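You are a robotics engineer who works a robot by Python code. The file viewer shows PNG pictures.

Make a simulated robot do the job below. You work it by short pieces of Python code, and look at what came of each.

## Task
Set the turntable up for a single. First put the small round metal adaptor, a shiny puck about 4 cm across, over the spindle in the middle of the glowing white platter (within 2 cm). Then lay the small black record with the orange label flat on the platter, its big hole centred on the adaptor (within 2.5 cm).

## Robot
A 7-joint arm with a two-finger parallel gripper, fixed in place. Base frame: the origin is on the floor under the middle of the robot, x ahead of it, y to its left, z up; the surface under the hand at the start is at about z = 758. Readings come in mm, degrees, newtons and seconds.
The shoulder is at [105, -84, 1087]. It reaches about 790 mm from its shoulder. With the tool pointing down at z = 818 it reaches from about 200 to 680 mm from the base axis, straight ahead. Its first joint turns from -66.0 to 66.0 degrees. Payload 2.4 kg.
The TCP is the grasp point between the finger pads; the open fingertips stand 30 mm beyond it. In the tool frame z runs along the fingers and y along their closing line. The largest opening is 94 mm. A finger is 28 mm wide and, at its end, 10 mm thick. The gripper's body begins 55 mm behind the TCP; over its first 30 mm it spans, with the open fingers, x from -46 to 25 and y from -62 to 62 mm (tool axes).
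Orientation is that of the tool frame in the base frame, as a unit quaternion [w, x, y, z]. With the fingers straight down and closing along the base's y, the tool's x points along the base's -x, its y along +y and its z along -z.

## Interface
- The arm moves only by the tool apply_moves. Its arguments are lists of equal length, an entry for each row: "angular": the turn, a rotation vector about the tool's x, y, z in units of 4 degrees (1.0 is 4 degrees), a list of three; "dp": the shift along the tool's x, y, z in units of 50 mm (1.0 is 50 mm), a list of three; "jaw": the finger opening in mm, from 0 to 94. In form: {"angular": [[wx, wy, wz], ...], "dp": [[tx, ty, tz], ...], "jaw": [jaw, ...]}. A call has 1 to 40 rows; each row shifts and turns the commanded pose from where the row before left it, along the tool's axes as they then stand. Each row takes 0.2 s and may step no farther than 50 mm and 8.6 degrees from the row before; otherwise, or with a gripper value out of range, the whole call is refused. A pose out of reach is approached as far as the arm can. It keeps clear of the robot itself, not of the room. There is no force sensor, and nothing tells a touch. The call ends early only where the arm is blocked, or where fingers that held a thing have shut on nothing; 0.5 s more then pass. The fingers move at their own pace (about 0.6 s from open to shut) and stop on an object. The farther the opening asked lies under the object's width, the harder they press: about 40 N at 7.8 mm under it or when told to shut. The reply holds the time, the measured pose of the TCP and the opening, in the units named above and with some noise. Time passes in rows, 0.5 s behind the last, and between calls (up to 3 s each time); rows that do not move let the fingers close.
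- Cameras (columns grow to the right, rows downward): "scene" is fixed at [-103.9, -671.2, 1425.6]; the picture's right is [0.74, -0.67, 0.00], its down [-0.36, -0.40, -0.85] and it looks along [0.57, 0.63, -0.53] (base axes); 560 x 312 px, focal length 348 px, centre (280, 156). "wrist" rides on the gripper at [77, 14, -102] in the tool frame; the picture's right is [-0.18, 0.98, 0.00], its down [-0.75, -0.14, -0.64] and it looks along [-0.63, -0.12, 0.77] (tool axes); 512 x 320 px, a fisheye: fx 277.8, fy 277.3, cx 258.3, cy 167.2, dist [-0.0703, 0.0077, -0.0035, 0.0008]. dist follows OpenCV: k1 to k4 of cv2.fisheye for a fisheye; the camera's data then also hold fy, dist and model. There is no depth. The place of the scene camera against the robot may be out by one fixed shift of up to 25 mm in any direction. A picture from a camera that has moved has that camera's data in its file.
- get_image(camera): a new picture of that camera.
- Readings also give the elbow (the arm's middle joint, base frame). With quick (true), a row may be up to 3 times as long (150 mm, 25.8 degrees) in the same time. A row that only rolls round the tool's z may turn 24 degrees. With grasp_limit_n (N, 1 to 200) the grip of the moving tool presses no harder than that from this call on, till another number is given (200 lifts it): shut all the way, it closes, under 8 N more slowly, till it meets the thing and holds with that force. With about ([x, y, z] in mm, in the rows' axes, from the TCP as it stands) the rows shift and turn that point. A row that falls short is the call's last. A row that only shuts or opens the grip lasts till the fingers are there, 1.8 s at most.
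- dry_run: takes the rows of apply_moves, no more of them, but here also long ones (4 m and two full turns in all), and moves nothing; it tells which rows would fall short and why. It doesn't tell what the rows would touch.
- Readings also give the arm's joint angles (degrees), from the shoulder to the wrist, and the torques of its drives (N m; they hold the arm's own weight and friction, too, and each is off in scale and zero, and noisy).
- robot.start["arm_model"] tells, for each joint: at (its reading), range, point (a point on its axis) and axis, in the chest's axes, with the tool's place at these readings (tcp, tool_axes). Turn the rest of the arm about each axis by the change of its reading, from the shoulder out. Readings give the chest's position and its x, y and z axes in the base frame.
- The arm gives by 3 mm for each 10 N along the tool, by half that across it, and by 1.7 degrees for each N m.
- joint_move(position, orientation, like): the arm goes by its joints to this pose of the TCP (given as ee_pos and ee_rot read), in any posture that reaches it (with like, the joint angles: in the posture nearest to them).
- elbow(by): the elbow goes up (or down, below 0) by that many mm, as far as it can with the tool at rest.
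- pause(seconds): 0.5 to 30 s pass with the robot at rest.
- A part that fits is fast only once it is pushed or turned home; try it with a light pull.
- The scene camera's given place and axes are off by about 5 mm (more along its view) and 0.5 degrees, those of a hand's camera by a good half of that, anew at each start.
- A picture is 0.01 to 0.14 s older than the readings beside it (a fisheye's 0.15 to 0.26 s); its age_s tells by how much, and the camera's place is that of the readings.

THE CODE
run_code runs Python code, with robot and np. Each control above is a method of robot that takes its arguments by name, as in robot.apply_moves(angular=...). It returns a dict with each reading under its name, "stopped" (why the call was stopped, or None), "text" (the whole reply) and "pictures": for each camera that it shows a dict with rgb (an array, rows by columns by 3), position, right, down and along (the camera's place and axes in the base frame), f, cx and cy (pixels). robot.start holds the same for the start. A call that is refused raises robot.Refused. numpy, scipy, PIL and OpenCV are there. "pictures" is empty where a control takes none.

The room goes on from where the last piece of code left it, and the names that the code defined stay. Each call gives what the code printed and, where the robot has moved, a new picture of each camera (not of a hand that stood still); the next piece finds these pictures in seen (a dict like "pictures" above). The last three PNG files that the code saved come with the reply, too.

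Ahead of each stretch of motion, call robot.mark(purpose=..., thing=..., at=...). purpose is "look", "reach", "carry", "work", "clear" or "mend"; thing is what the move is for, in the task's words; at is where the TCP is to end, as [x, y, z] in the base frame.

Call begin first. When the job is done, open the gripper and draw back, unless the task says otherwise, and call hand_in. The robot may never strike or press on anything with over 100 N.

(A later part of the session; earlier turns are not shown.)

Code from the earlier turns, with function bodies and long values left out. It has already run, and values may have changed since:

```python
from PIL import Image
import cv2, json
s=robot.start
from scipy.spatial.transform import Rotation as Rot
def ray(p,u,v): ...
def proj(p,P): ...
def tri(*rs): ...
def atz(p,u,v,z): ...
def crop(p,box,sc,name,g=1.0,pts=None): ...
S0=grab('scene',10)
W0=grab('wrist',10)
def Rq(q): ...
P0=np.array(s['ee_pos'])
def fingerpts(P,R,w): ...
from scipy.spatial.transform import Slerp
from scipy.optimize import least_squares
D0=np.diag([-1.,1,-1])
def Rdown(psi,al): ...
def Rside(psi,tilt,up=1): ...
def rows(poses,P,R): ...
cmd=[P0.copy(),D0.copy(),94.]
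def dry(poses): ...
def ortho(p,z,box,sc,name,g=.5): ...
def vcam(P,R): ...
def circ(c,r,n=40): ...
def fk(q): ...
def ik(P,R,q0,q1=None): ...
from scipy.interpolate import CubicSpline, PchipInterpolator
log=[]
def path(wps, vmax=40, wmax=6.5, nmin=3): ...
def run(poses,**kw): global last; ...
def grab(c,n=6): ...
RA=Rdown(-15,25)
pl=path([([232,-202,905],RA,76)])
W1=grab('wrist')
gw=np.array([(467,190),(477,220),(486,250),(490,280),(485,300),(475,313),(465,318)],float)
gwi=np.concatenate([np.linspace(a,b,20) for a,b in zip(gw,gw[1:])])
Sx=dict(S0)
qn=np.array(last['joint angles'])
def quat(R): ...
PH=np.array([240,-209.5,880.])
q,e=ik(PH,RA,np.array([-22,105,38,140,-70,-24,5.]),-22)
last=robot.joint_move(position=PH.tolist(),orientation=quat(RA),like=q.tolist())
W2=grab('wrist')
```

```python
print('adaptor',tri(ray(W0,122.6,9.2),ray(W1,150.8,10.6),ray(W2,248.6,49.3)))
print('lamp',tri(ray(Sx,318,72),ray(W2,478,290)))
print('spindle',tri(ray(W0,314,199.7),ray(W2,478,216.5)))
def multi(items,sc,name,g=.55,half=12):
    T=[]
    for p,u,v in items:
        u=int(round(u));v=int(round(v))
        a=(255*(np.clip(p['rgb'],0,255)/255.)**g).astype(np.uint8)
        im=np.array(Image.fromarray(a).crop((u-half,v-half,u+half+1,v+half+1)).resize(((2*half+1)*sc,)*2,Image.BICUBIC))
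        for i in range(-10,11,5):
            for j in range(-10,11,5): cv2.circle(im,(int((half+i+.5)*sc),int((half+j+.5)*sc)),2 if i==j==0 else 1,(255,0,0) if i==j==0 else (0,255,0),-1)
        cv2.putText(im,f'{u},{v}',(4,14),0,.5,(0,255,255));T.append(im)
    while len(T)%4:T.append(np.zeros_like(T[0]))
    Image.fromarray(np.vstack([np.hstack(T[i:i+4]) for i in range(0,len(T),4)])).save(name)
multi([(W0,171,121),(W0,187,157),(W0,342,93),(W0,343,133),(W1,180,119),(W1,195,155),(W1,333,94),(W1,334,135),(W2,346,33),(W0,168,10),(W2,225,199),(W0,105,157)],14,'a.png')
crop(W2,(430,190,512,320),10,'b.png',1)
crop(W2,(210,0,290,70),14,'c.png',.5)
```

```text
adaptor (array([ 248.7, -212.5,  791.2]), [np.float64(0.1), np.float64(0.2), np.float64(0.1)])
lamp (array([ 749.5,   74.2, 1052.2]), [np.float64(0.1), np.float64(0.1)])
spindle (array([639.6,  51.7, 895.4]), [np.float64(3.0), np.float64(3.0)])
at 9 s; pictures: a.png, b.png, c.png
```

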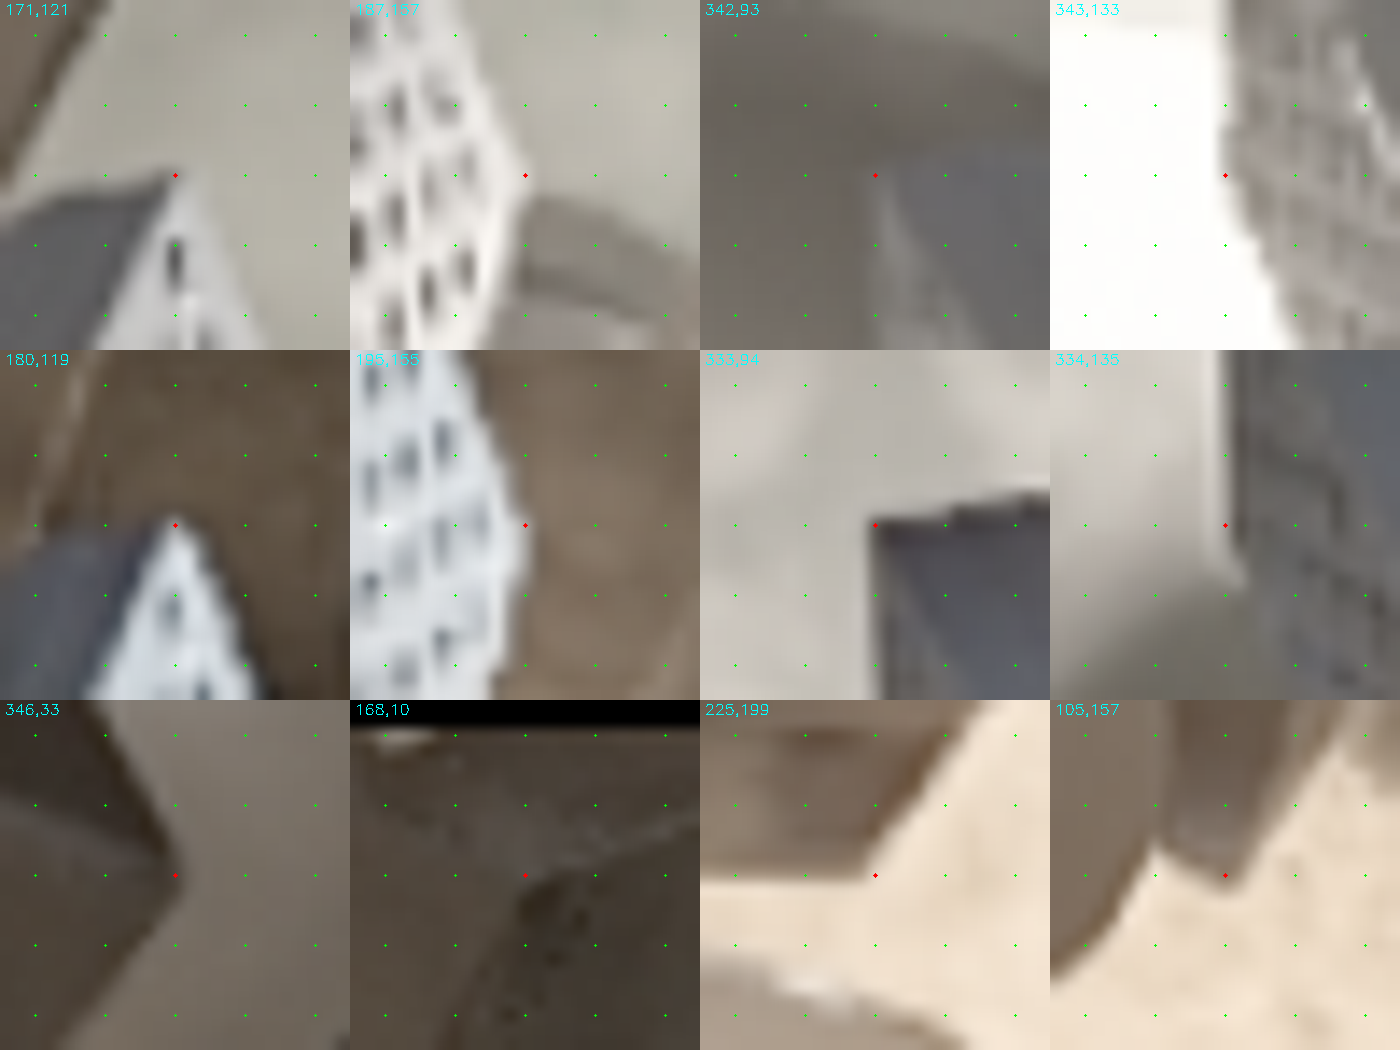

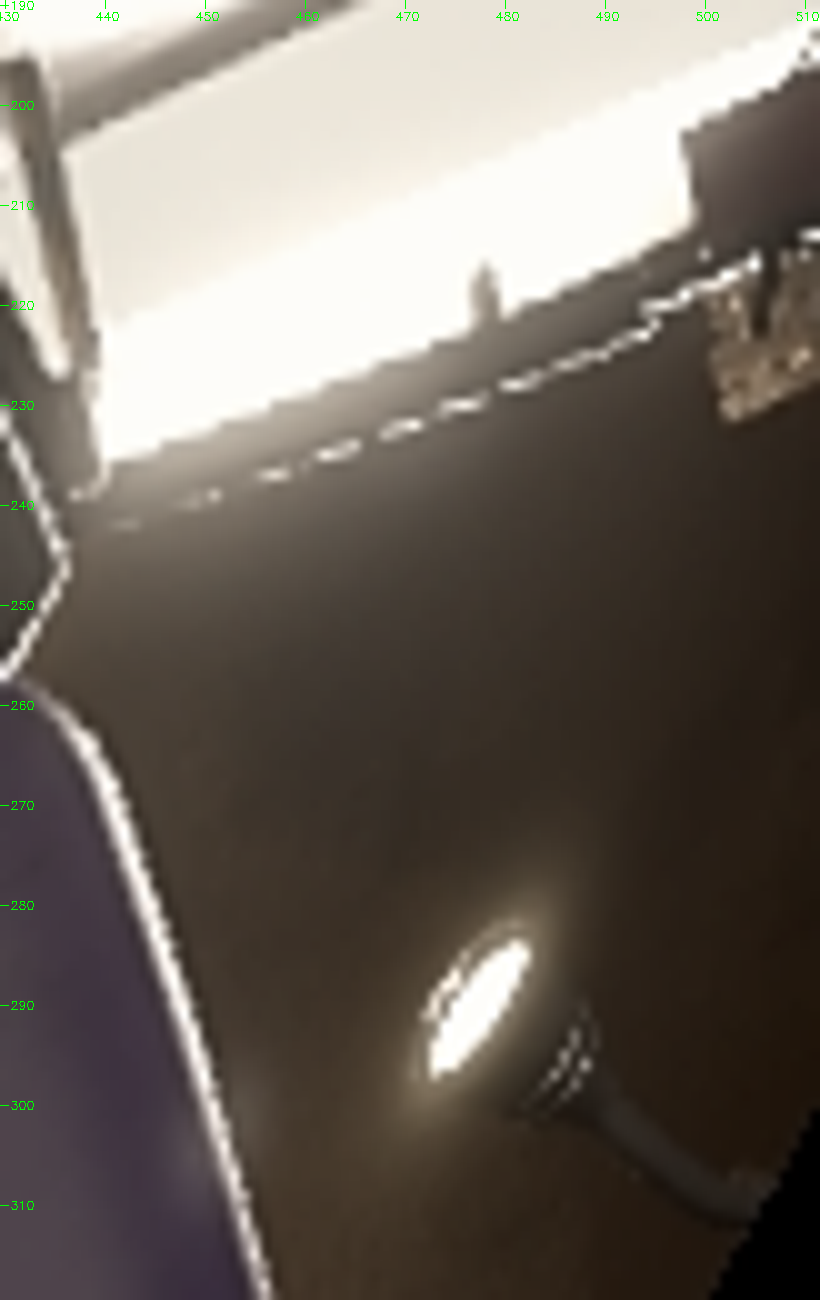

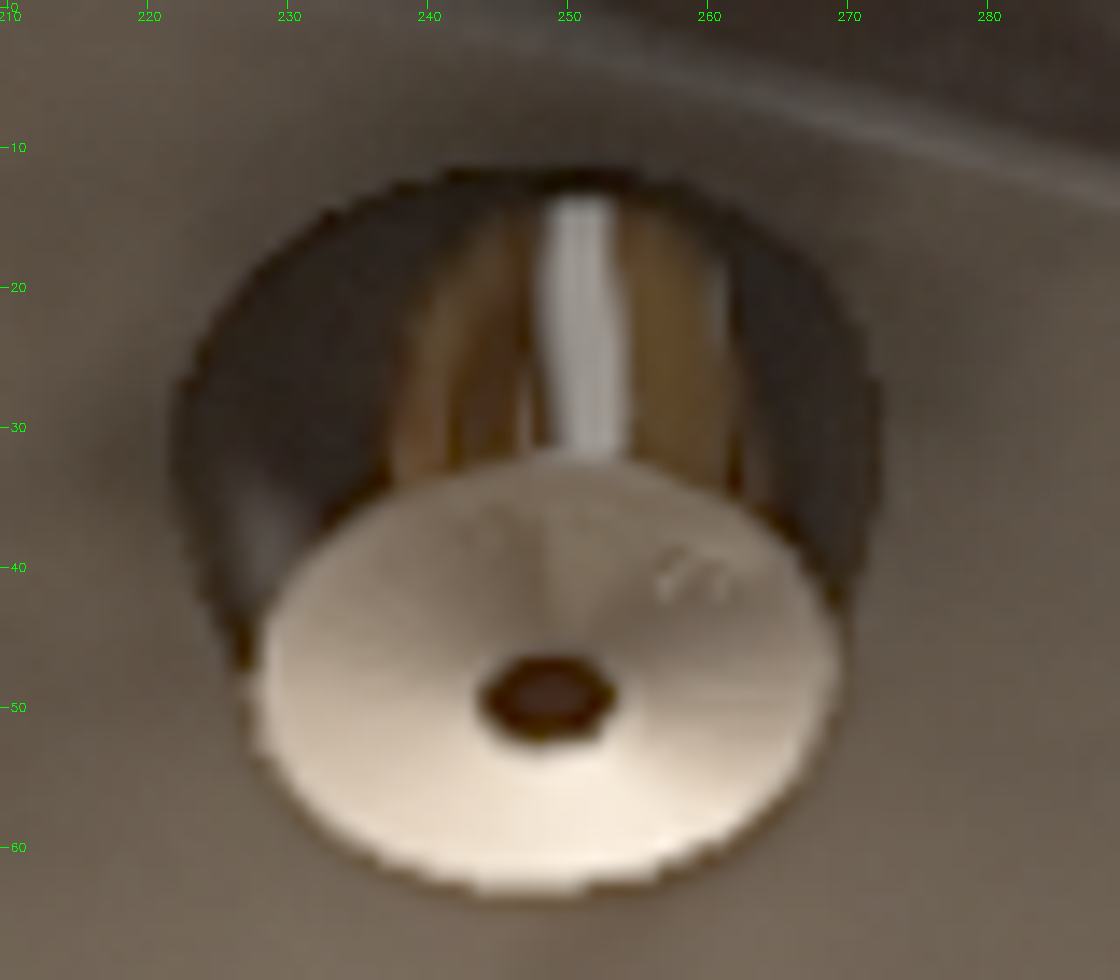

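```python
for p,r in[(W0,s),(W1,log[0]),(W2,last)]:
    R=Rq(r['ee_rot']);print((R.T@(p['position']-r['ee_pos'])).round(1),(R.T@p['along']).round(4),(R.T@p['right']).round(4))
print([robot.get_image(camera='wrist')['pictures']['wrist']['position'] for i in range(3)])
V={'W0':W0,'W1':W1,'W2':W2,'S':S0}
obs={'adtop':{'W0':(122.6,9.2),'W1':(150.8,10.6),'W2':(248.6,49.3),'S':(255.7,252.2)},
'rec':{'W0':(69,136.8),'W1':(106.6,168.8),'S':(380.8,249.7)},
'plc':{'W1':(342.5,2.2),'S':(219.7,186)},
'plc2':{'W1':(196,207),'S':(366.5,190.3)},
'ampc':{'W2':(346.7,33.5),'W0':(168,10.5)},
'ampc2':{'W2':(224.3,199.2),'W0':(105.5,158.5)},
'clothc':{'W0':(94,108.5),'W1':(131,130)},
'spb':{'W0':(312,194.3),'W2':(477.8,216),'S':(294,128.5)},
'spt':{'W0':(314,199.7),'S':(294,124.2)},
'lamp':{'W2':(477.2,290.2),'S':(318.3,71.8)}}
fobs=[((1,-1,94.1),(171.2,120.3)),((-1,-1,94.1),(187.5,157.3)),((1,1,94.1),(341.8,92.2)),((-1,1,94.1),(342.8,134)),((1,-1,83.2),(180.2,118.3)),((-1,-1,83.2),(195.6,156)),((1,1,83.2),(332.5,93.6)),((-1,1,83.2),(334.2,135.5))]
sfobs=[(P0+D0@np.array([-13,-57,30]),(247.5,100.3)),(P0+D0@np.array([13,-57,30]),(238.3,103.2)),(P0+D0@np.array([-13,47,30]),(222.6,88.8)),(P0+D0@np.array([13,47,30]),(213.8,91.3))]
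def adj(p,d):
    q=dict(p);M=np.c_[p['right'],p['down'],p['along']];q['position']=p['position']+M@d[:3]
    M=M@Rot.from_rotvec(d[3:6],degrees=True).as_matrix();q['right'],q['down'],q['along']=M.T;return q
def BA(verbose=True):
    global dW,dS,C,PT,fing
    names=list(obs);ws=[k for k in V if k!='S']
    x0=np.r_[np.zeros(12),13.3,30,0,np.zeros(6*len(ws)),np.concatenate([tri(*[ray(V[k],*uv) for k,uv in obs[n].items()])[0] for n in names])]
    tc=vcam(np.zeros(3),np.eye(3))
    def un(x):
        C={k:adj(V[k],x[:6]+x[15+6*i:21+6*i]) for i,k in enumerate(ws)};C['S']=adj(V['S'],x[6:12])
        return C,dict(zip(names,x[15+6*len(ws):].reshape(-1,3)))
    def f(x):
        C,PT=un(x);r=[]
        for n in names:
            for k,uv in obs[n].items(): r+=list((proj(C[k],PT[n])[0]-uv)/.5)
        t=adj(tc,x[:6])
        for (sx,sy,w),uv in fobs: r+=list((proj(t,np.array([sx*x[12],sy*(w+x[14])/2,x[13]]))[0]-uv)/.6)
        for P,uv in sfobs: r+=list((proj(C['S'],P)[0]-uv)/.6)
        return np.r_[r,x[:3]/3,x[3:6]/.3,x[6:9]/12,x[9:12]/.5,(x[12]-13.5)/1,(x[13]-30)/1,x[14]/.7,x[15:15+6*len(ws)]/np.tile([.4,.4,.4,.08,.08,.08],len(ws))]
    r=least_squares(f,x0);x=r.x;C,PT=un(x);dW=x[:6];dS=x[6:12];fing=x[12:15]
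    sd=np.sqrt(np.diag(np.linalg.inv(r.jac.T@r.jac)))
    print('cost',round(r.cost,1),'dW',dW.round(2),sd[:6].round(2),'dS',dS.round(2),'fing',fing.round(2))
    for i,n in enumerate(names): print(n,PT[n].round(1),sd[15+6*len(ws)+3*i:][:3].round(1),{k:(proj(C[k],PT[n])[0]-uv).round(1).tolist() for k,uv in obs[n].items()})
BA()
A=PT['adtop']
def fitc(p,uvs,c,free='r',z=None,r=10):
    def f(x):
        zz=x[1] if 'z' in free else z
        return [np.linalg.norm(atz(p,u,v,zz)[:2]-c[:2])-x[0] for u,v in uvs]
    o=least_squares(f,[r,z]);return o.x.round(2),o.fun.round(2)
print('top',fitc(C['W2'],[(227.7,49),(269.5,47.5),(250,31.8),(247.5,63.5),(234,37.3),(264,37.5),(233,58.7),(263,58.3)],A,'rz',A[2]))
print('hole',fitc(C['W2'],[(243.5,49.3),(253.6,49.3),(248.7,46),(248.4,53)],A,'r',A[2]))
print('base',fitc(C['W2'],[(221.7,30),(272.4,29),(247,11.5),(230,16.5),(265,16.5),(224,23),(270,22)],A,'rz',770))
```

```text
[  77.4   14.8 -103.4] [-0.6308 -0.1187  0.7669] [-1.842e-01  9.829e-01  7.000e-04]
[  77.5   16.2 -102.8] [-0.6314 -0.1171  0.7666] [-1.822e-01  9.833e-01  1.000e-04]
[  78.5   15.2 -101.1] [-0.6321 -0.1174  0.7659] [-1.831e-01  9.831e-01 -5.000e-04]
[array([ 134.9, -165. ,  939.6]), array([ 134.9, -165. ,  939.6]), array([ 134.9, -165. ,  939.6])]
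cost 7.8 dW [-0.6  -1.76  0.61  0.03  0.02 -0.05] [0.51 0.88 1.03 0.22 0.17 0.12] dS [  6.03   1.22 -11.09   0.1    0.35  -0.08] fing [13.65 29.38  0.6 ]
adtop [ 247.4 -212.4  790.7] [1.3 0.8 1.7] {'W0': [-0.1, -0.0], 'W1': [-0.1, -0.3], 'W2': [0.1, 0.0], 'S': [0.3, 0.0]}
rec [ 441.9 -425.7  829.7] [2.  1.9 1.9] {'W0': [0.0, 0.0], 'W1': [-0.0, -0.0], 'S': [-0.0, 0.0]}
plc [284.8 -14.7 860.5] [1.5 1.2 2.9] {'W1': [0.0, -0.2], 'S': [0.4, -0.2]}
plc2 [ 559.5 -295.5  863.2] [2.6 1.6 2. ] {'W1': [0.1, 0.3], 'S': [-0.2, 0.4]}
ampc [ 282.2 -142.   766.1] [1.6 0.7 1.8] {'W2': [0.0, -0.1], 'W0': [-0.1, 0.1]}
ampc2 [ 555.1 -413.7  767. ] [2.8 2.4 2.3] {'W2': [-0.0, 0.0], 'W0': [0.1, -0.0]}
clothc [ 418.1 -362.6  779.5] [3.1 4.4 5. ] {'W0': [0.1, -0.0], 'W1': [-0.1, 0.1]}
spb [625.3  47.4 892.9] [2.2 1.4 1.9] {'W0': [0.3, -0.4], 'W2': [-0.2, 0.3], 'S': [0.3, 0.1]}
spt [623.7  48.2 908.9] [3.1 1.5 2.9] {'W0': [-0.0, 0.1], 'S': [-0.1, 0.1]}
lamp [ 758.2   74.5 1051.2] [4.4 2.7 2.2] {'W2': [-0.1, -0.1], 'S': [-0.1, -0.1]}
top (array([ 14.33, 789.65]), array([-0.11, -0.11,  0.5 ,  0.34, -0.01, -0.43, -0.04, -0.14]))
hole (array([  3.34, 790.68]), array([ 0.19, -0.03, -0.26,  0.1 ]))
base (array([ 18.66, 768.26]), array([ 0.16, -0.1 , -0.2 ,  0.34, -0.17,  0.23, -0.26]))
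at 9 s; pictures: none, as the robot has not moved
```

```python
Ct=np.array([77.4,14.5,-102.3])
Rt=Rot.from_matrix([Rq(r['ee_rot']).T@np.c_[p['right'],p['down'],p['along']] for p,r in[(W0,s),(W1,log[0]),(W2,last)]]).mean().as_matrix()
def toolpose(p):
    R=Rot.from_matrix(np.c_[p['right'],p['down'],p['along']]@Rt.T).as_matrix();return p['position']-R@Ct,R
def perr(p):
    P,R=toolpose(p);print('cam-derived TCP',P.round(1),'err',(P-cmd[0]).round(2),Rot.from_matrix(R@cmd[1].T).as_rotvec(degrees=True).round(2))
perr(W2)
Pq,Rq0=toolpose(W0)
sfobs=[(Pq+Rq0@np.array([-13,-57,30]),(247.5,100.3)),(Pq+Rq0@np.array([13,-57,30]),(238.3,103.2)),(Pq+Rq0@np.array([-13,47,30]),(222.6,88.8)),(Pq+Rq0@np.array([13,47,30]),(213.8,91.3))]
BA()
def go(wps,**kw):
    pk={k:kw.pop(k) for k in['vmax','wmax','nmin'] if k in kw}
    pl=path(wps,**pk);t=dry(pl)
    if 'every row is in reach' not in t: print('NOT RUN',t);return None
    return run(pl,**kw)
A=PT['adtop']
PG=np.array([A[0],A[1],PT['ampc'][2]+7.5])-RA@np.array([4,0,30]);print(PG)
robot.mark(purpose='reach',thing='small round metal adaptor',at=PG.tolist())
if go([(PG,RA,60)],vmax=22):
    W3=grab('wrist');perr(W3)
    crop(W3,(190,70,330,190),9,'a.png',.55,proj(adj(W3,dW),np.r_[circ(A,14.3),circ(A,3.4,12),circ(A-[0,0,22.5],18.7)]))
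```

```text
cam-derived TCP [ 240.4 -208.5  879.2] err [ 0.39  1.03 -0.81] [-0.16  0.28  0.03]
cost 7.7 dW [-0.36 -1.29 -0.13  0.02 -0.    0.01] [0.51 0.88 1.03 0.22 0.17 0.12] dS [  5.58   1.01 -11.89   0.14   0.36  -0.04] fing [13.65 29.45  0.56]
adtop [ 247.2 -212.   791.4] [1.3 0.8 1.7] {'W0': [-0.1, -0.0], 'W1': [-0.1, -0.3], 'W2': [0.1, 0.0], 'S': [0.3, 0.1]}
rec [ 441.4 -425.5  830.3] [2.  1.9 1.9] {'W0': [0.0, 0.0], 'W1': [-0.0, 0.0], 'S': [-0.0, 0.0]}
plc [284.7 -14.3 861.5] [1.6 1.2 2.9] {'W1': [0.0, -0.2], 'S': [0.4, -0.2]}
plc2 [ 559.1 -295.4  864. ] [2.6 1.6 2. ] {'W1': [0.1, 0.3], 'S': [-0.2, 0.4]}
ampc [ 282.  -141.6  766.9] [1.6 0.7 1.8] {'W2': [0.0, -0.1], 'W0': [-0.1, 0.1]}
ampc2 [ 554.6 -413.6  767.7] [2.8 2.4 2.3] {'W2': [-0.1, 0.0], 'W0': [0.1, -0.0]}
clothc [ 417.7 -362.4  780.2] [3.1 4.4 5. ] {'W0': [0.1, -0.0], 'W1': [-0.1, 0.1]}
spb [625.1  47.4 894. ] [2.2 1.4 1.9] {'W0': [0.3, -0.4], 'W2': [-0.2, 0.3], 'S': [0.3, 0.1]}
spt [623.5  48.1 910. ] [3.1 1.5 2.9] {'W0': [-0.0, 0.1], 'S': [-0.1, 0.1]}
lamp [ 758.    74.3 1052.4] [4.4 2.7 2.2] {'W2': [-0.1, -0.1], 'S': [-0.1, -0.1]}
[ 238.4099878  -209.62565084  803.25129131]
time: 10.2
ee_pos: [236.8, -209.1, 810.8]
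ee_rot: [0.226, 0.128, 0.965, -0.022]
width: 61.0
joint angles: [-30.1, 111.9, 56.6, 128.5, -60.0, -28.4, -7.8]
joint torques: [1.18, 0.09, -1.75, -0.65, 0.44, 2.65, -0.16]
elbow: [151.0, -189.6, 1256.8]
joints allow a turn about the tool's z of: [210.0, -180.0]

stopped None err [-1.6  0.5  7.5] [ 0.53 -1.43  0.08]
cam-derived TCP [ 238.5 -209.6  809.6] err [ 0.1  -0.01  6.34] [ 0.69 -1.46  0.06]
at 10 s; pictures: scene, wrist, a.png
```

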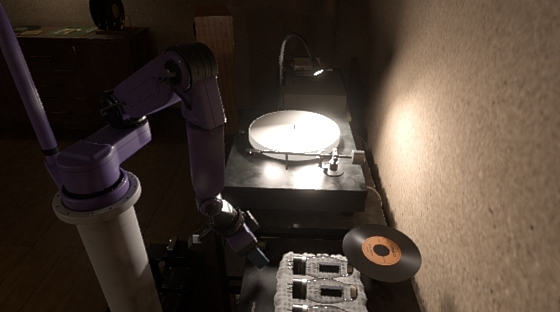

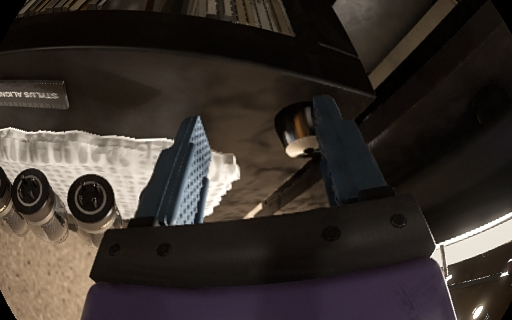

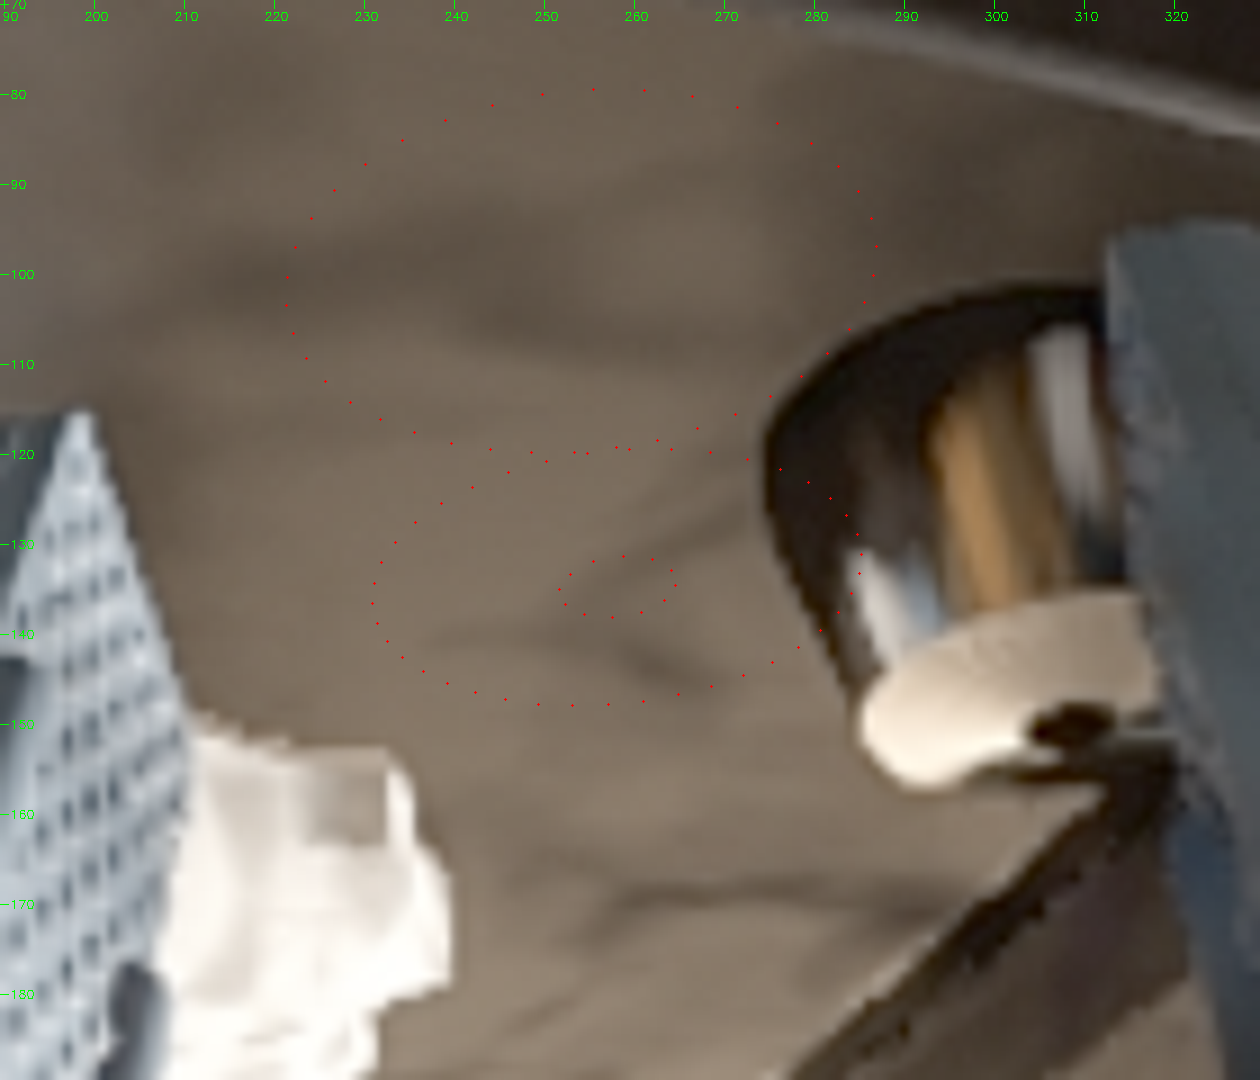

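```python
W3b=grab('wrist');S3=grab('scene');perr(W3b)
c3=adj(W3b,dW)
print('adaptor now',atz(c3,308.7,150,791.4).round(1))
for n in['ampc','ampc2','lamp','clothc']: print(n,proj(c3,PT[n]).round(1))
extra=np.array([atz(C['W2'],101,12.5,767),atz(C['W2'],100,37.5,767),atz(C['W2'],236,112,780)])
crop(W3b,(0,0,512,320),3,'a.png',.5,proj(c3,np.r_[np.array(list(PT.values())),extra]))
P,R=toolpose(W3b)
crop(S3,(170,190,310,300),9,'b.png',.5,proj(C['S'],np.r_[fingerpts(P,R,61),[A]]))
print(last['text'])
```

```text
cam-derived TCP [ 238.5 -209.6  809.6] err [ 0.1  -0.01  6.34] [ 0.69 -1.46  0.06]
adaptor now [ 280.4 -193.2  791.4]
ampc [[376.  97.]]
ampc2 [[225.6 232.3]]
lamp [[477.8 308.8]]
clothc [[205.7 220.8]]
time: 10.2
ee_pos: [236.8, -209.1, 810.8]
ee_rot: [0.226, 0.128, 0.965, -0.022]
width: 61.0
joint angles: [-30.1, 111.9, 56.6, 128.5, -60.0, -28.4, -7.8]
joint torques: [1.18, 0.09, -1.75, -0.65, 0.44, 2.65, -0.16]
elbow: [151.0, -189.6, 1256.8]
joints allow a turn about the tool's z of: [210.0, -180.0]
chest position: [-0.1, 0.2, 1120.8]
chest axes: [[1.0, 0.0, 0.0001], [0.0, 1.0, -0.0001], [-0.0001, 0.0001, 1.0]]
at 10 s; pictures: a.png, b.png
```

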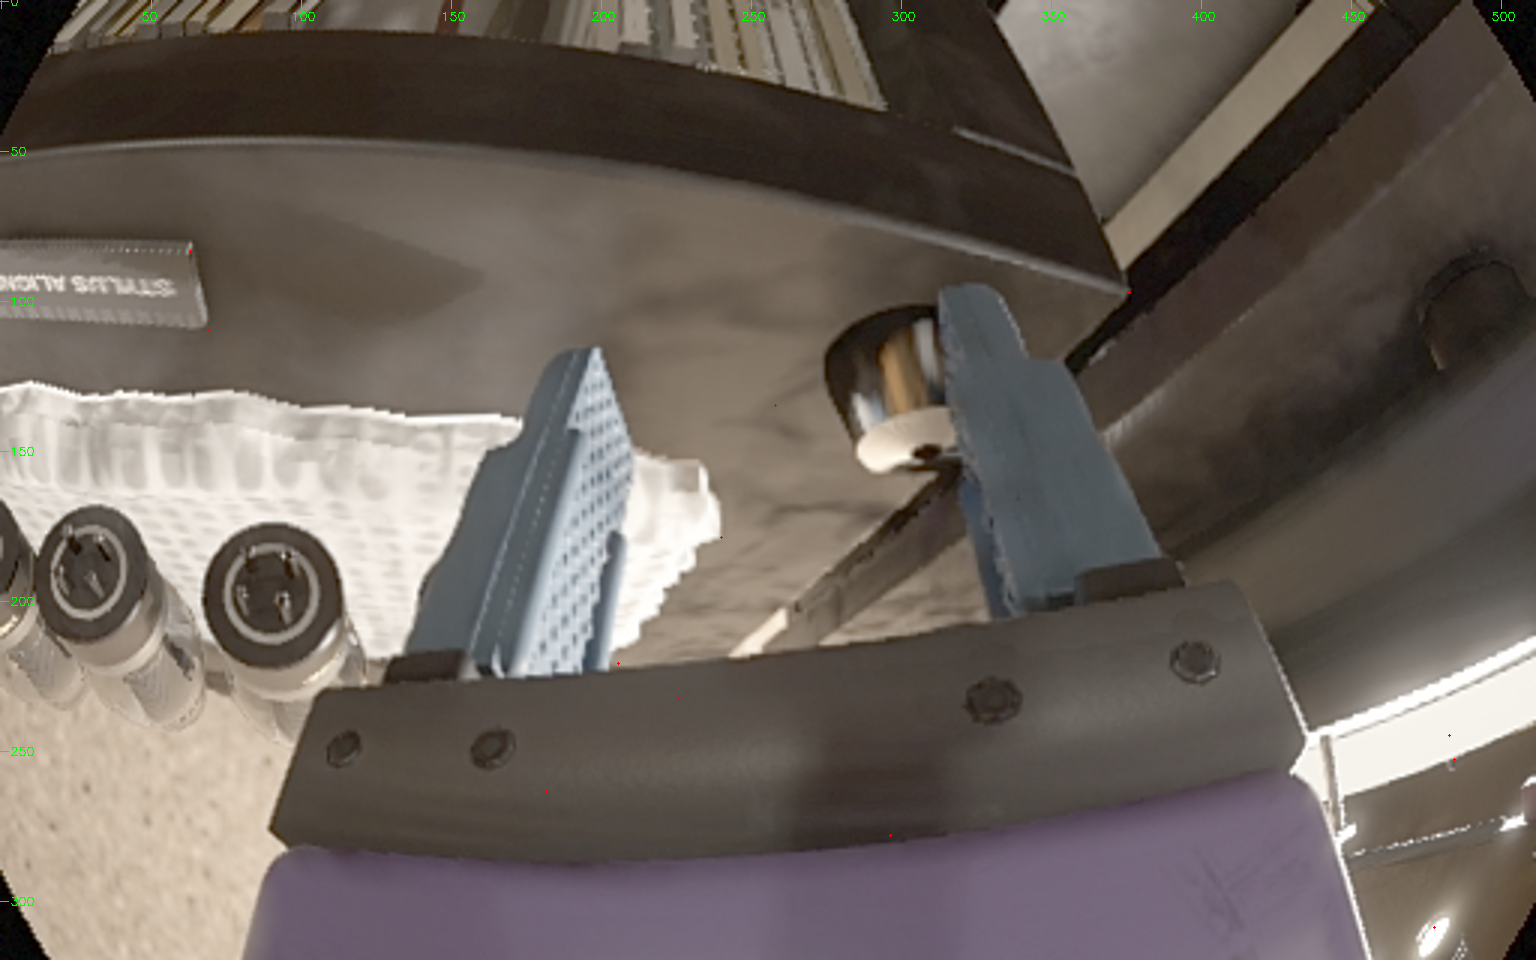

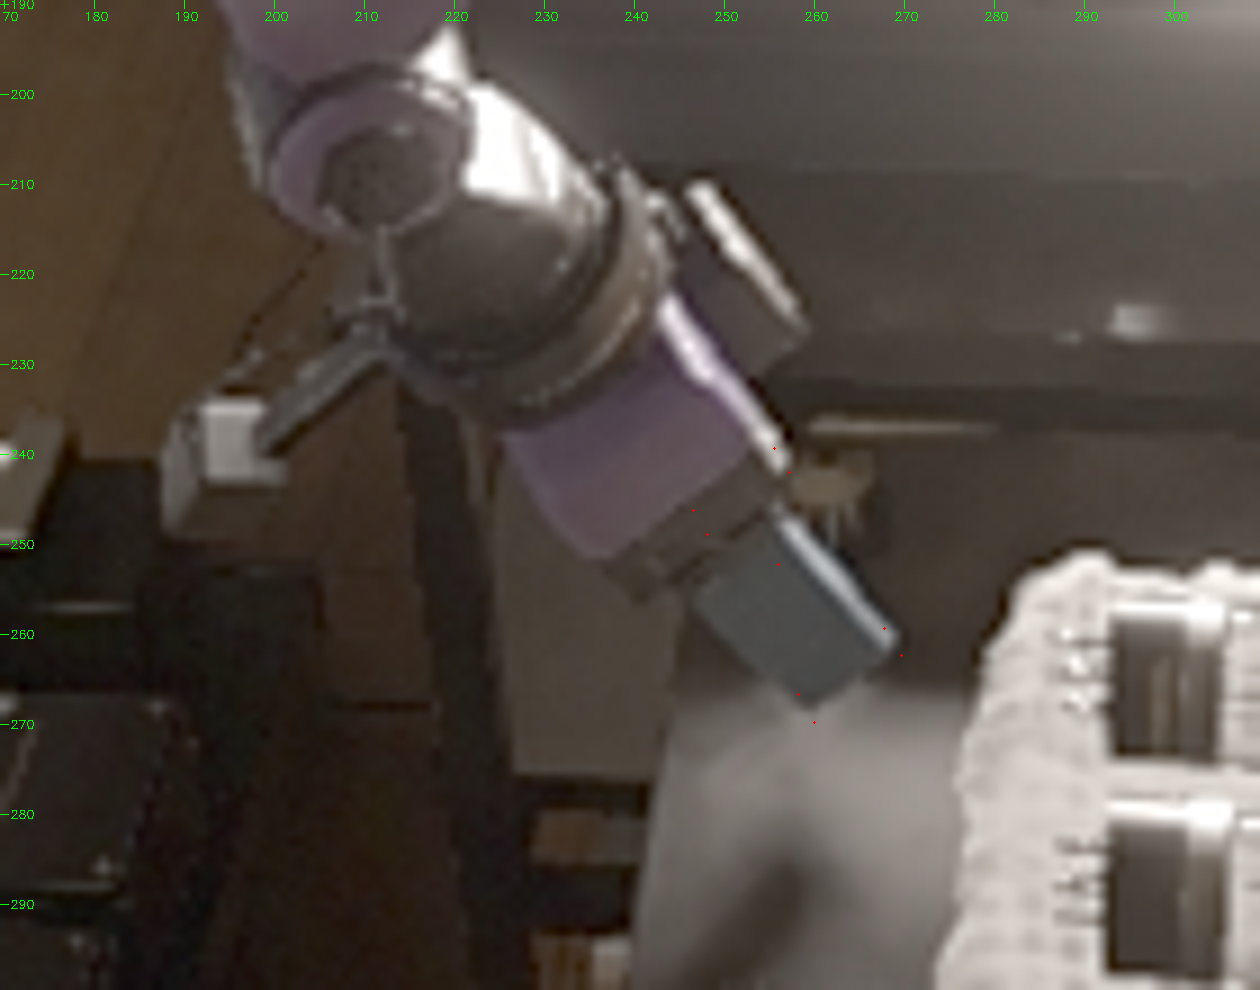

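```python
A2=np.array([280.4,-193.2,791.4])
PG2=np.array([A2[0],A2[1],774.4])-RA@np.array([4,0,30])
p0=cmd[0].copy();pl=[]
dz=[2,4.5,7,10,14,19,24,28,31,33,34,34,34,34];fr=[0,0,0,0,0,0,.03,.12,.28,.48,.68,.85,.96,1];jw=[60,60,60,60,64,68,72,76,80,84,84,84,84,84]
for a_,f_,j_ in zip(dz,fr,jw): pl.append((p0+(PG2-p0)*f_+[0,0,a_],RA,j_))
d=robot.dry_run(**rows(pl+[(PG2,RA,84)],cmd[0],cmd[1]));print({k:v for k,v in d.items() if k!='pictures'})
if 'every row' in d['text']:
    robot.mark(purpose='mend',thing='small round metal adaptor',at=pl[-1][0].tolist())
    run(pl)
    W4=grab('wrist');perr(W4)
    crop(W4,(190,50,330,170),9,'a.png',.55,proj(adj(W4,dW),np.r_[circ(A2,14.3),circ(A2,3.4,12),circ(A2-[0,0,22.5],18.7)]))
```

```text
{'stopped': None, 'text': 'every row is in reach', 'every row is in reach': ''}
time: 13.5
ee_pos: [271.7, -191.4, 837.2]
ee_rot: [0.215, 0.128, 0.968, -0.03]
width: 83.9
joint angles: [-34.7, 106.3, 50.1, 131.8, -52.9, -26.1, -4.1]
joint torques: [-0.41, -0.16, -7.33, -0.21, 0.08, -0.69, -0.04]
elbow: [182.3, -150.8, 1283.2]
joints allow a turn about the tool's z of: [190.0, -190.0]

stopped None err [ 0.  -0.5 -0.1] [-0.19 -0.02 -0.1 ]
cam-derived TCP [ 273.  -190.9  837.2] err [ 1.3  -0.01 -0.06] [-0.19  0.06 -0.06]
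at 13 s; pictures: scene, wrist, a.png
```

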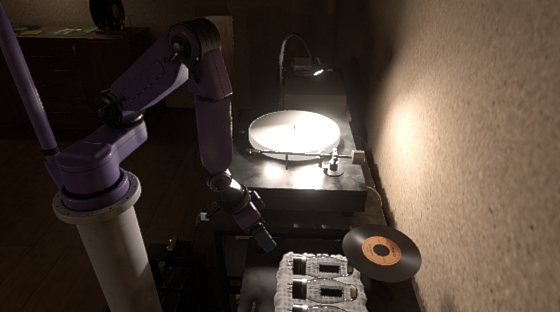

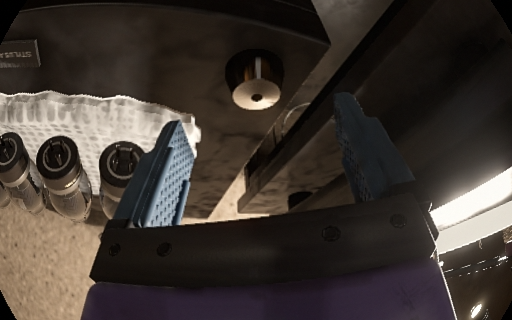

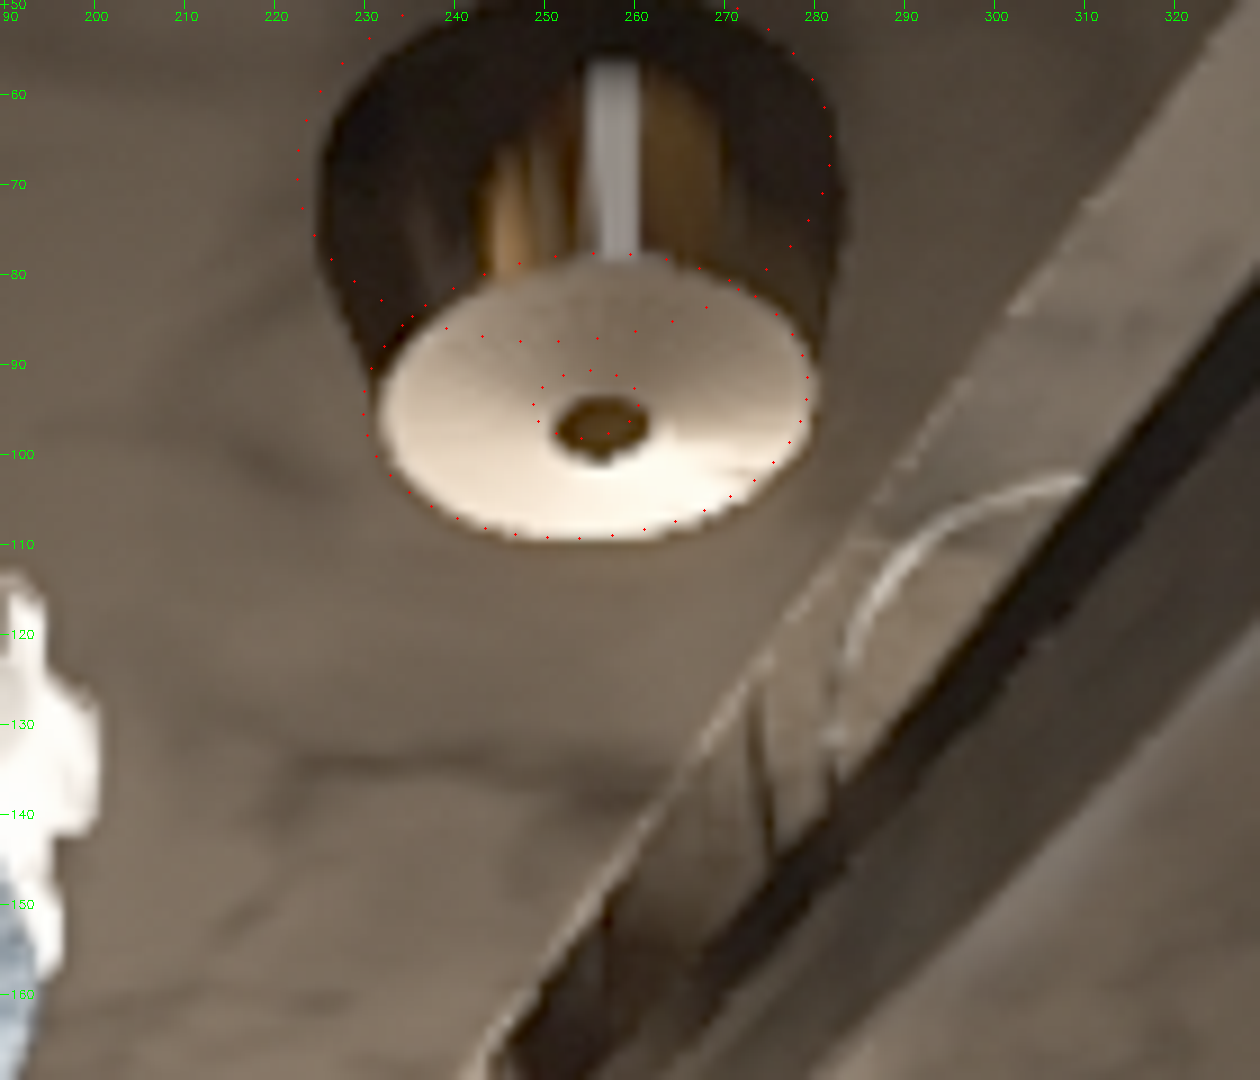

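```python
c4=adj(W4,dW);A2=atz(c4,256.3,97.2,791.4);print(A2)
PG2=np.array([A2[0],A2[1],774.2])-RA@np.array([4,0,30])-[0.6,0.3,0]
robot.mark(purpose='reach',thing='small round metal adaptor',at=PG2.tolist())
if go([(PG2,RA,72)],vmax=4.5):
    W5=grab('wrist');perr(W5)
    crop(W5,(190,70,330,190),9,'a.png',.55,proj(adj(W5,dW),np.r_[circ(A2-[0,0,1.5],14.3),circ(A2,3.4,12),circ(A2-[0,0,23.5],18.7)]))
```

```text
[ 283.14844343 -193.41482851  791.4       ]
time: 15.7
ee_pos: [274.1, -192.3, 802.3]
ee_rot: [0.215, 0.128, 0.968, -0.03]
width: 72.0
joint angles: [-36.8, 107.9, 57.8, 127.1, -48.1, -28.0, -8.9]
joint torques: [-0.33, 0.21, -7.44, -0.62, 0.04, -0.68, -0.01]
elbow: [192.0, -167.2, 1252.9]
joints allow a turn about the tool's z of: [200.0, -180.0]

stopped None err [ 0.3 -0.9 -0.8] [-0.19 -0.02 -0.1 ]
cam-derived TCP [ 274.4 -190.6  803.3] err [0.57 0.75 0.24] [-0.07  0.02 -0.1 ]
at 16 s; pictures: scene, wrist, a.png
```

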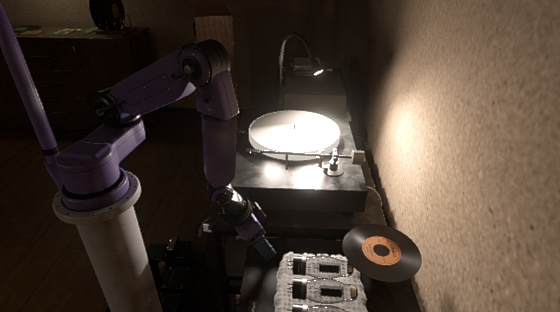

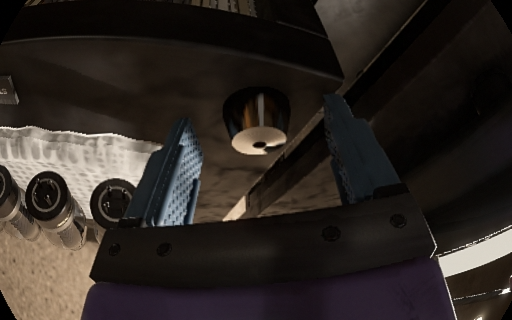

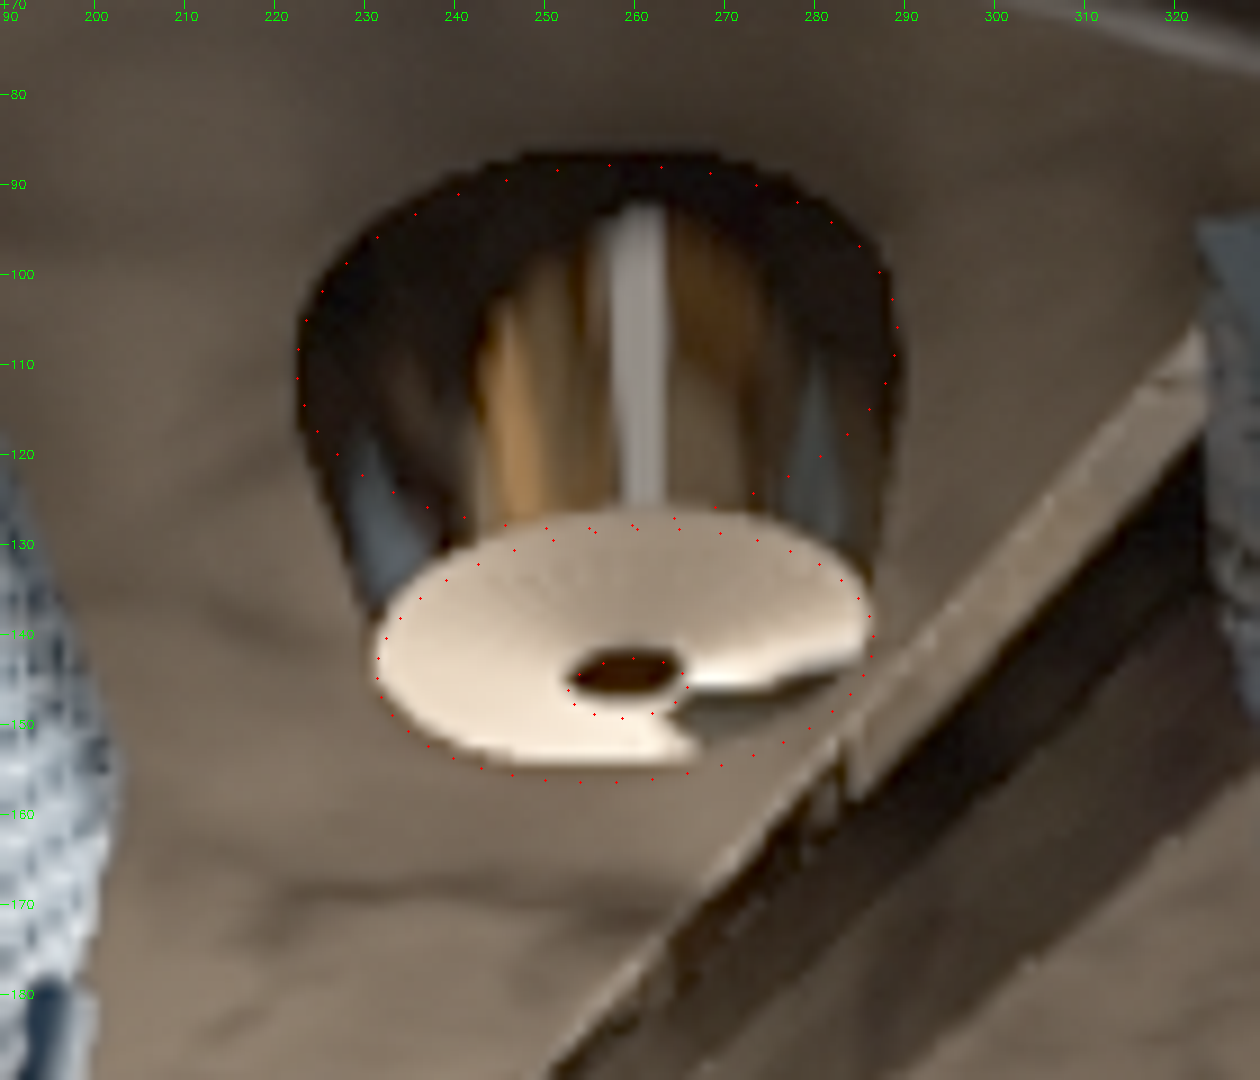

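```python
c5=adj(W5,dW);A3,e=tri(ray(c4,256.3,97.2),ray(c5,259.2,144));P,R=toolpose(W5)
print(A3,e,'tool',(R.T@(A3-P)).round(1),(R.T@(A3-[0,0,24]-P)).round(1))
if abs((R.T@(A3-P))[1])<2.5 and np.linalg.norm(A3-A2)<7:
    robot.mark(purpose='reach',thing='small round metal adaptor',at=cmd[0].tolist())
    run([(cmd[0],RA,0)],grasp_limit_n=20)
    W6=grab('wrist');perr(W6)
    crop(W6,(190,70,330,190),9,'a.png',.55,proj(adj(W6,dW),np.r_[circ(A3-[0,0,1.5],14.3),circ(A3,3.4,12),circ(A3-[0,0,23.5],18.7)]))
```

```text
[ 287.6 -195.2  787.4] [np.float64(0.0), np.float64(0.0)] tool [-5.9 -1.  20.3] [ 4.2 -0.9 42.1]
time: 17.8
ee_pos: [274.0, -192.4, 802.5]
ee_rot: [0.215, 0.129, 0.968, -0.03]
width: 36.0
joint angles: [-36.8, 107.9, 57.8, 127.1, -48.2, -28.0, -8.8]
joint torques: [0.2, -0.19, -7.72, -0.18, -0.09, -0.61, 0.01]
elbow: [192.0, -167.2, 1252.9]
joints allow a turn about the tool's z of: [200.0, -180.0]

stopped None err [ 0.2 -1.  -0.6] [-0.16 -0.02 -0.21]
cam-derived TCP [ 274.3 -190.7  803.7] err [0.49 0.66 0.57] [-0.07 -0.   -0.1 ]
at 18 s; pictures: scene, wrist, a.png
```

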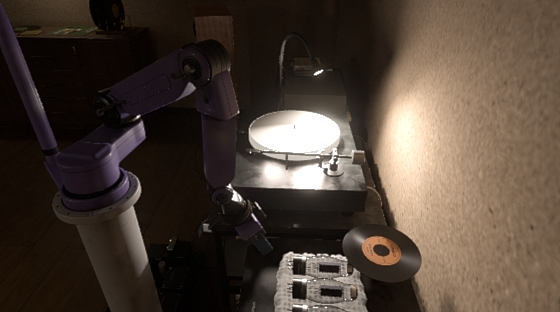

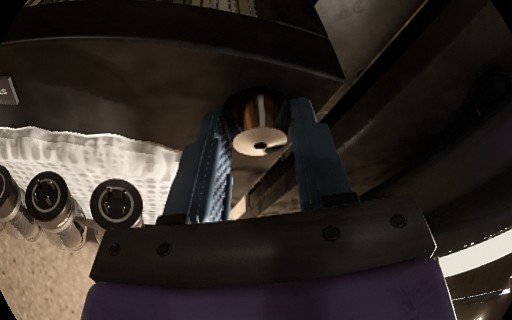

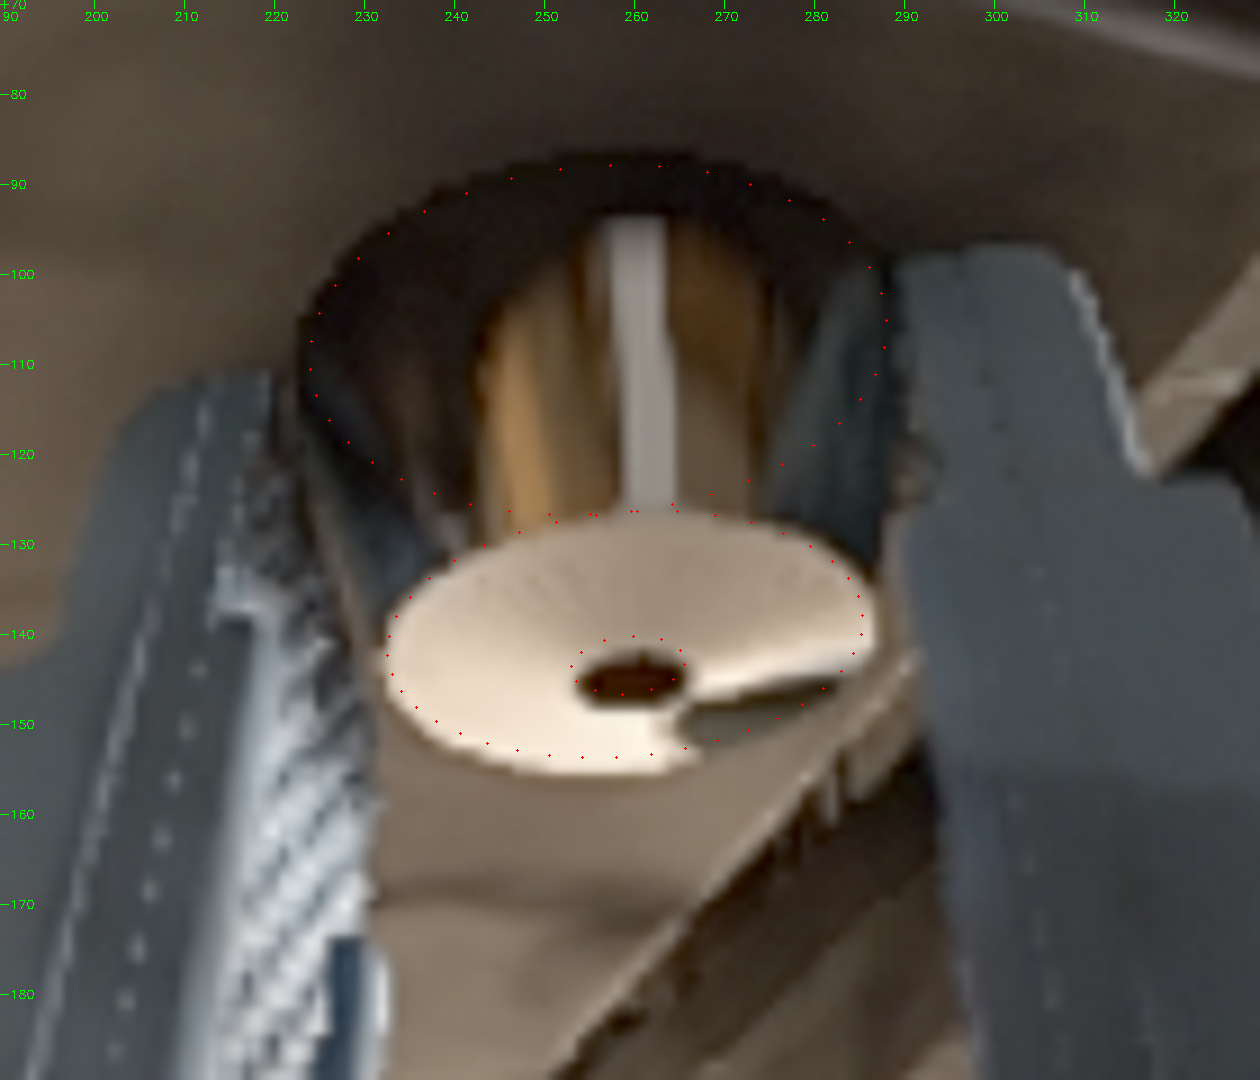

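```python
c6=adj(W6,dW);A6=atz(c6,259.9,144.9,791.6);P,R=toolpose(W6)
aT=R.T@(A6-P);aB=R.T@(A6-[0,0,24.3]-P);print(aT,aB)
SP=PT['spb'].copy()
def simq(pl,q,q1=None):
    out=[]
    for P,R,j in pl:
        q,e=ik(P,R,q,q[0] if q1 is None else q1);out.append(np.r_[P.round(),q,e])
    np.set_printoptions(suppress=True,linewidth=160);print(np.array(out).round(0))
RB=Rdown(35,25)
PB=SP+[0,0,75]-RB@aB
wps=[([277,-189,880],Rdown(-10,25),0),([330,-150,985],Rdown(5,25),0),([480,-50,1020],Rdown(22,25),0),(PB,RB,0)]
pl=path(wps,vmax=28,wmax=5);print(len(pl),dry(pl+[(PB-[0,0,75],RB,0)]))
simq(pl+[(PB-[0,0,75],RB,0)],np.array(last['joint angles']))
```

```text
[-2.45866244  0.07700795 14.44772114] [ 7.81888645  0.10355153 36.46728709]
24 every row is in reach
[[ 274. -191.  812.  -37.  108.   56.  128.  -50.  -27.   -7.    0.]
 [ 274. -191.  832.  -37.  108.   52.  130.  -56.  -26.   -2.    0.]
 [ 275. -190.  857.  -37.  108.   46.  131.  -65.  -24.    6.    0.]
 [ 277. -189.  881.  -37.  108.   41.  132.  -76.  -22.   16.    0.]
 [ 282. -185.  906.  -37.  107.   35.  133.  -90.  -22.   29.    0.]
 [ 291. -178.  931.  -37.  105.   30.  133. -104.  -23.   42.    0.]
 [ 303. -169.  955.  -37.  102.   25.  133. -114.  -25.   54.    0.]
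 [ 317. -159.  974.  -37.   99.   21.  132. -122.  -27.   63.    0.]
 [ 331. -149.  986.  -37.   96.   19.  132. -127.  -28.   68.    0.]
 [ 347. -138.  993.  -37.   92.   18.  131. -129.  -29.   72.    0.]
 [ 365. -126. 1001.  -37.   88.   18.  129. -131.  -30.   76.    0.]
 [ 386. -112. 1007.  -37.   84.   17.  128. -133.  -30.   81.    0.]
 [ 408.  -98. 1012.  -37.   79.   18.  126. -135.  -30.   86.    0.]
 [ 430.  -83. 1016.  -37.   74.   19.  123. -138.  -31.   90.    0.]
 [ 453.  -68. 1019.  -37.   70.   20.  120. -140.  -31.   94.    0.]
 [ 474.  -54. 1020.  -37.   66.   22.  116. -141.  -32.   97.    0.]
 [ 495.  -40. 1020.  -37.   63.   24.  112. -143.  -32.  100.    0.]
 [ 516.  -26. 1019.  -37.   60.   26.  109. -144.  -33.  103.    0.]
 [ 536.  -12. 1018.  -37.   57.   29.  104. -146.  -34.  106.    0.]
 [ 557.    1. 1016.  -37.   54.   32.  100. -148.  -35.  109.    0.]
 [ 578.   15. 1014.  -37.   52.   35.   94. -149.  -37.  111.    0.]
 [ 598.   29. 1010.  -37.   50.   39.   89. -151.  -38.  113.    0.]
 [ 613.   39. 1007.  -37.   48.   41.   84. -152.  -40.  114.    0.]
 [ 618.   43. 1005.  -37.   48.   42.   83. -152.  -40.  115.    0.]
 [ 618.   43.  930.  -37.   48.   51.   84. -144.  -32.  106.    0.]]
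at 18 s; pictures: scene, wrist
```

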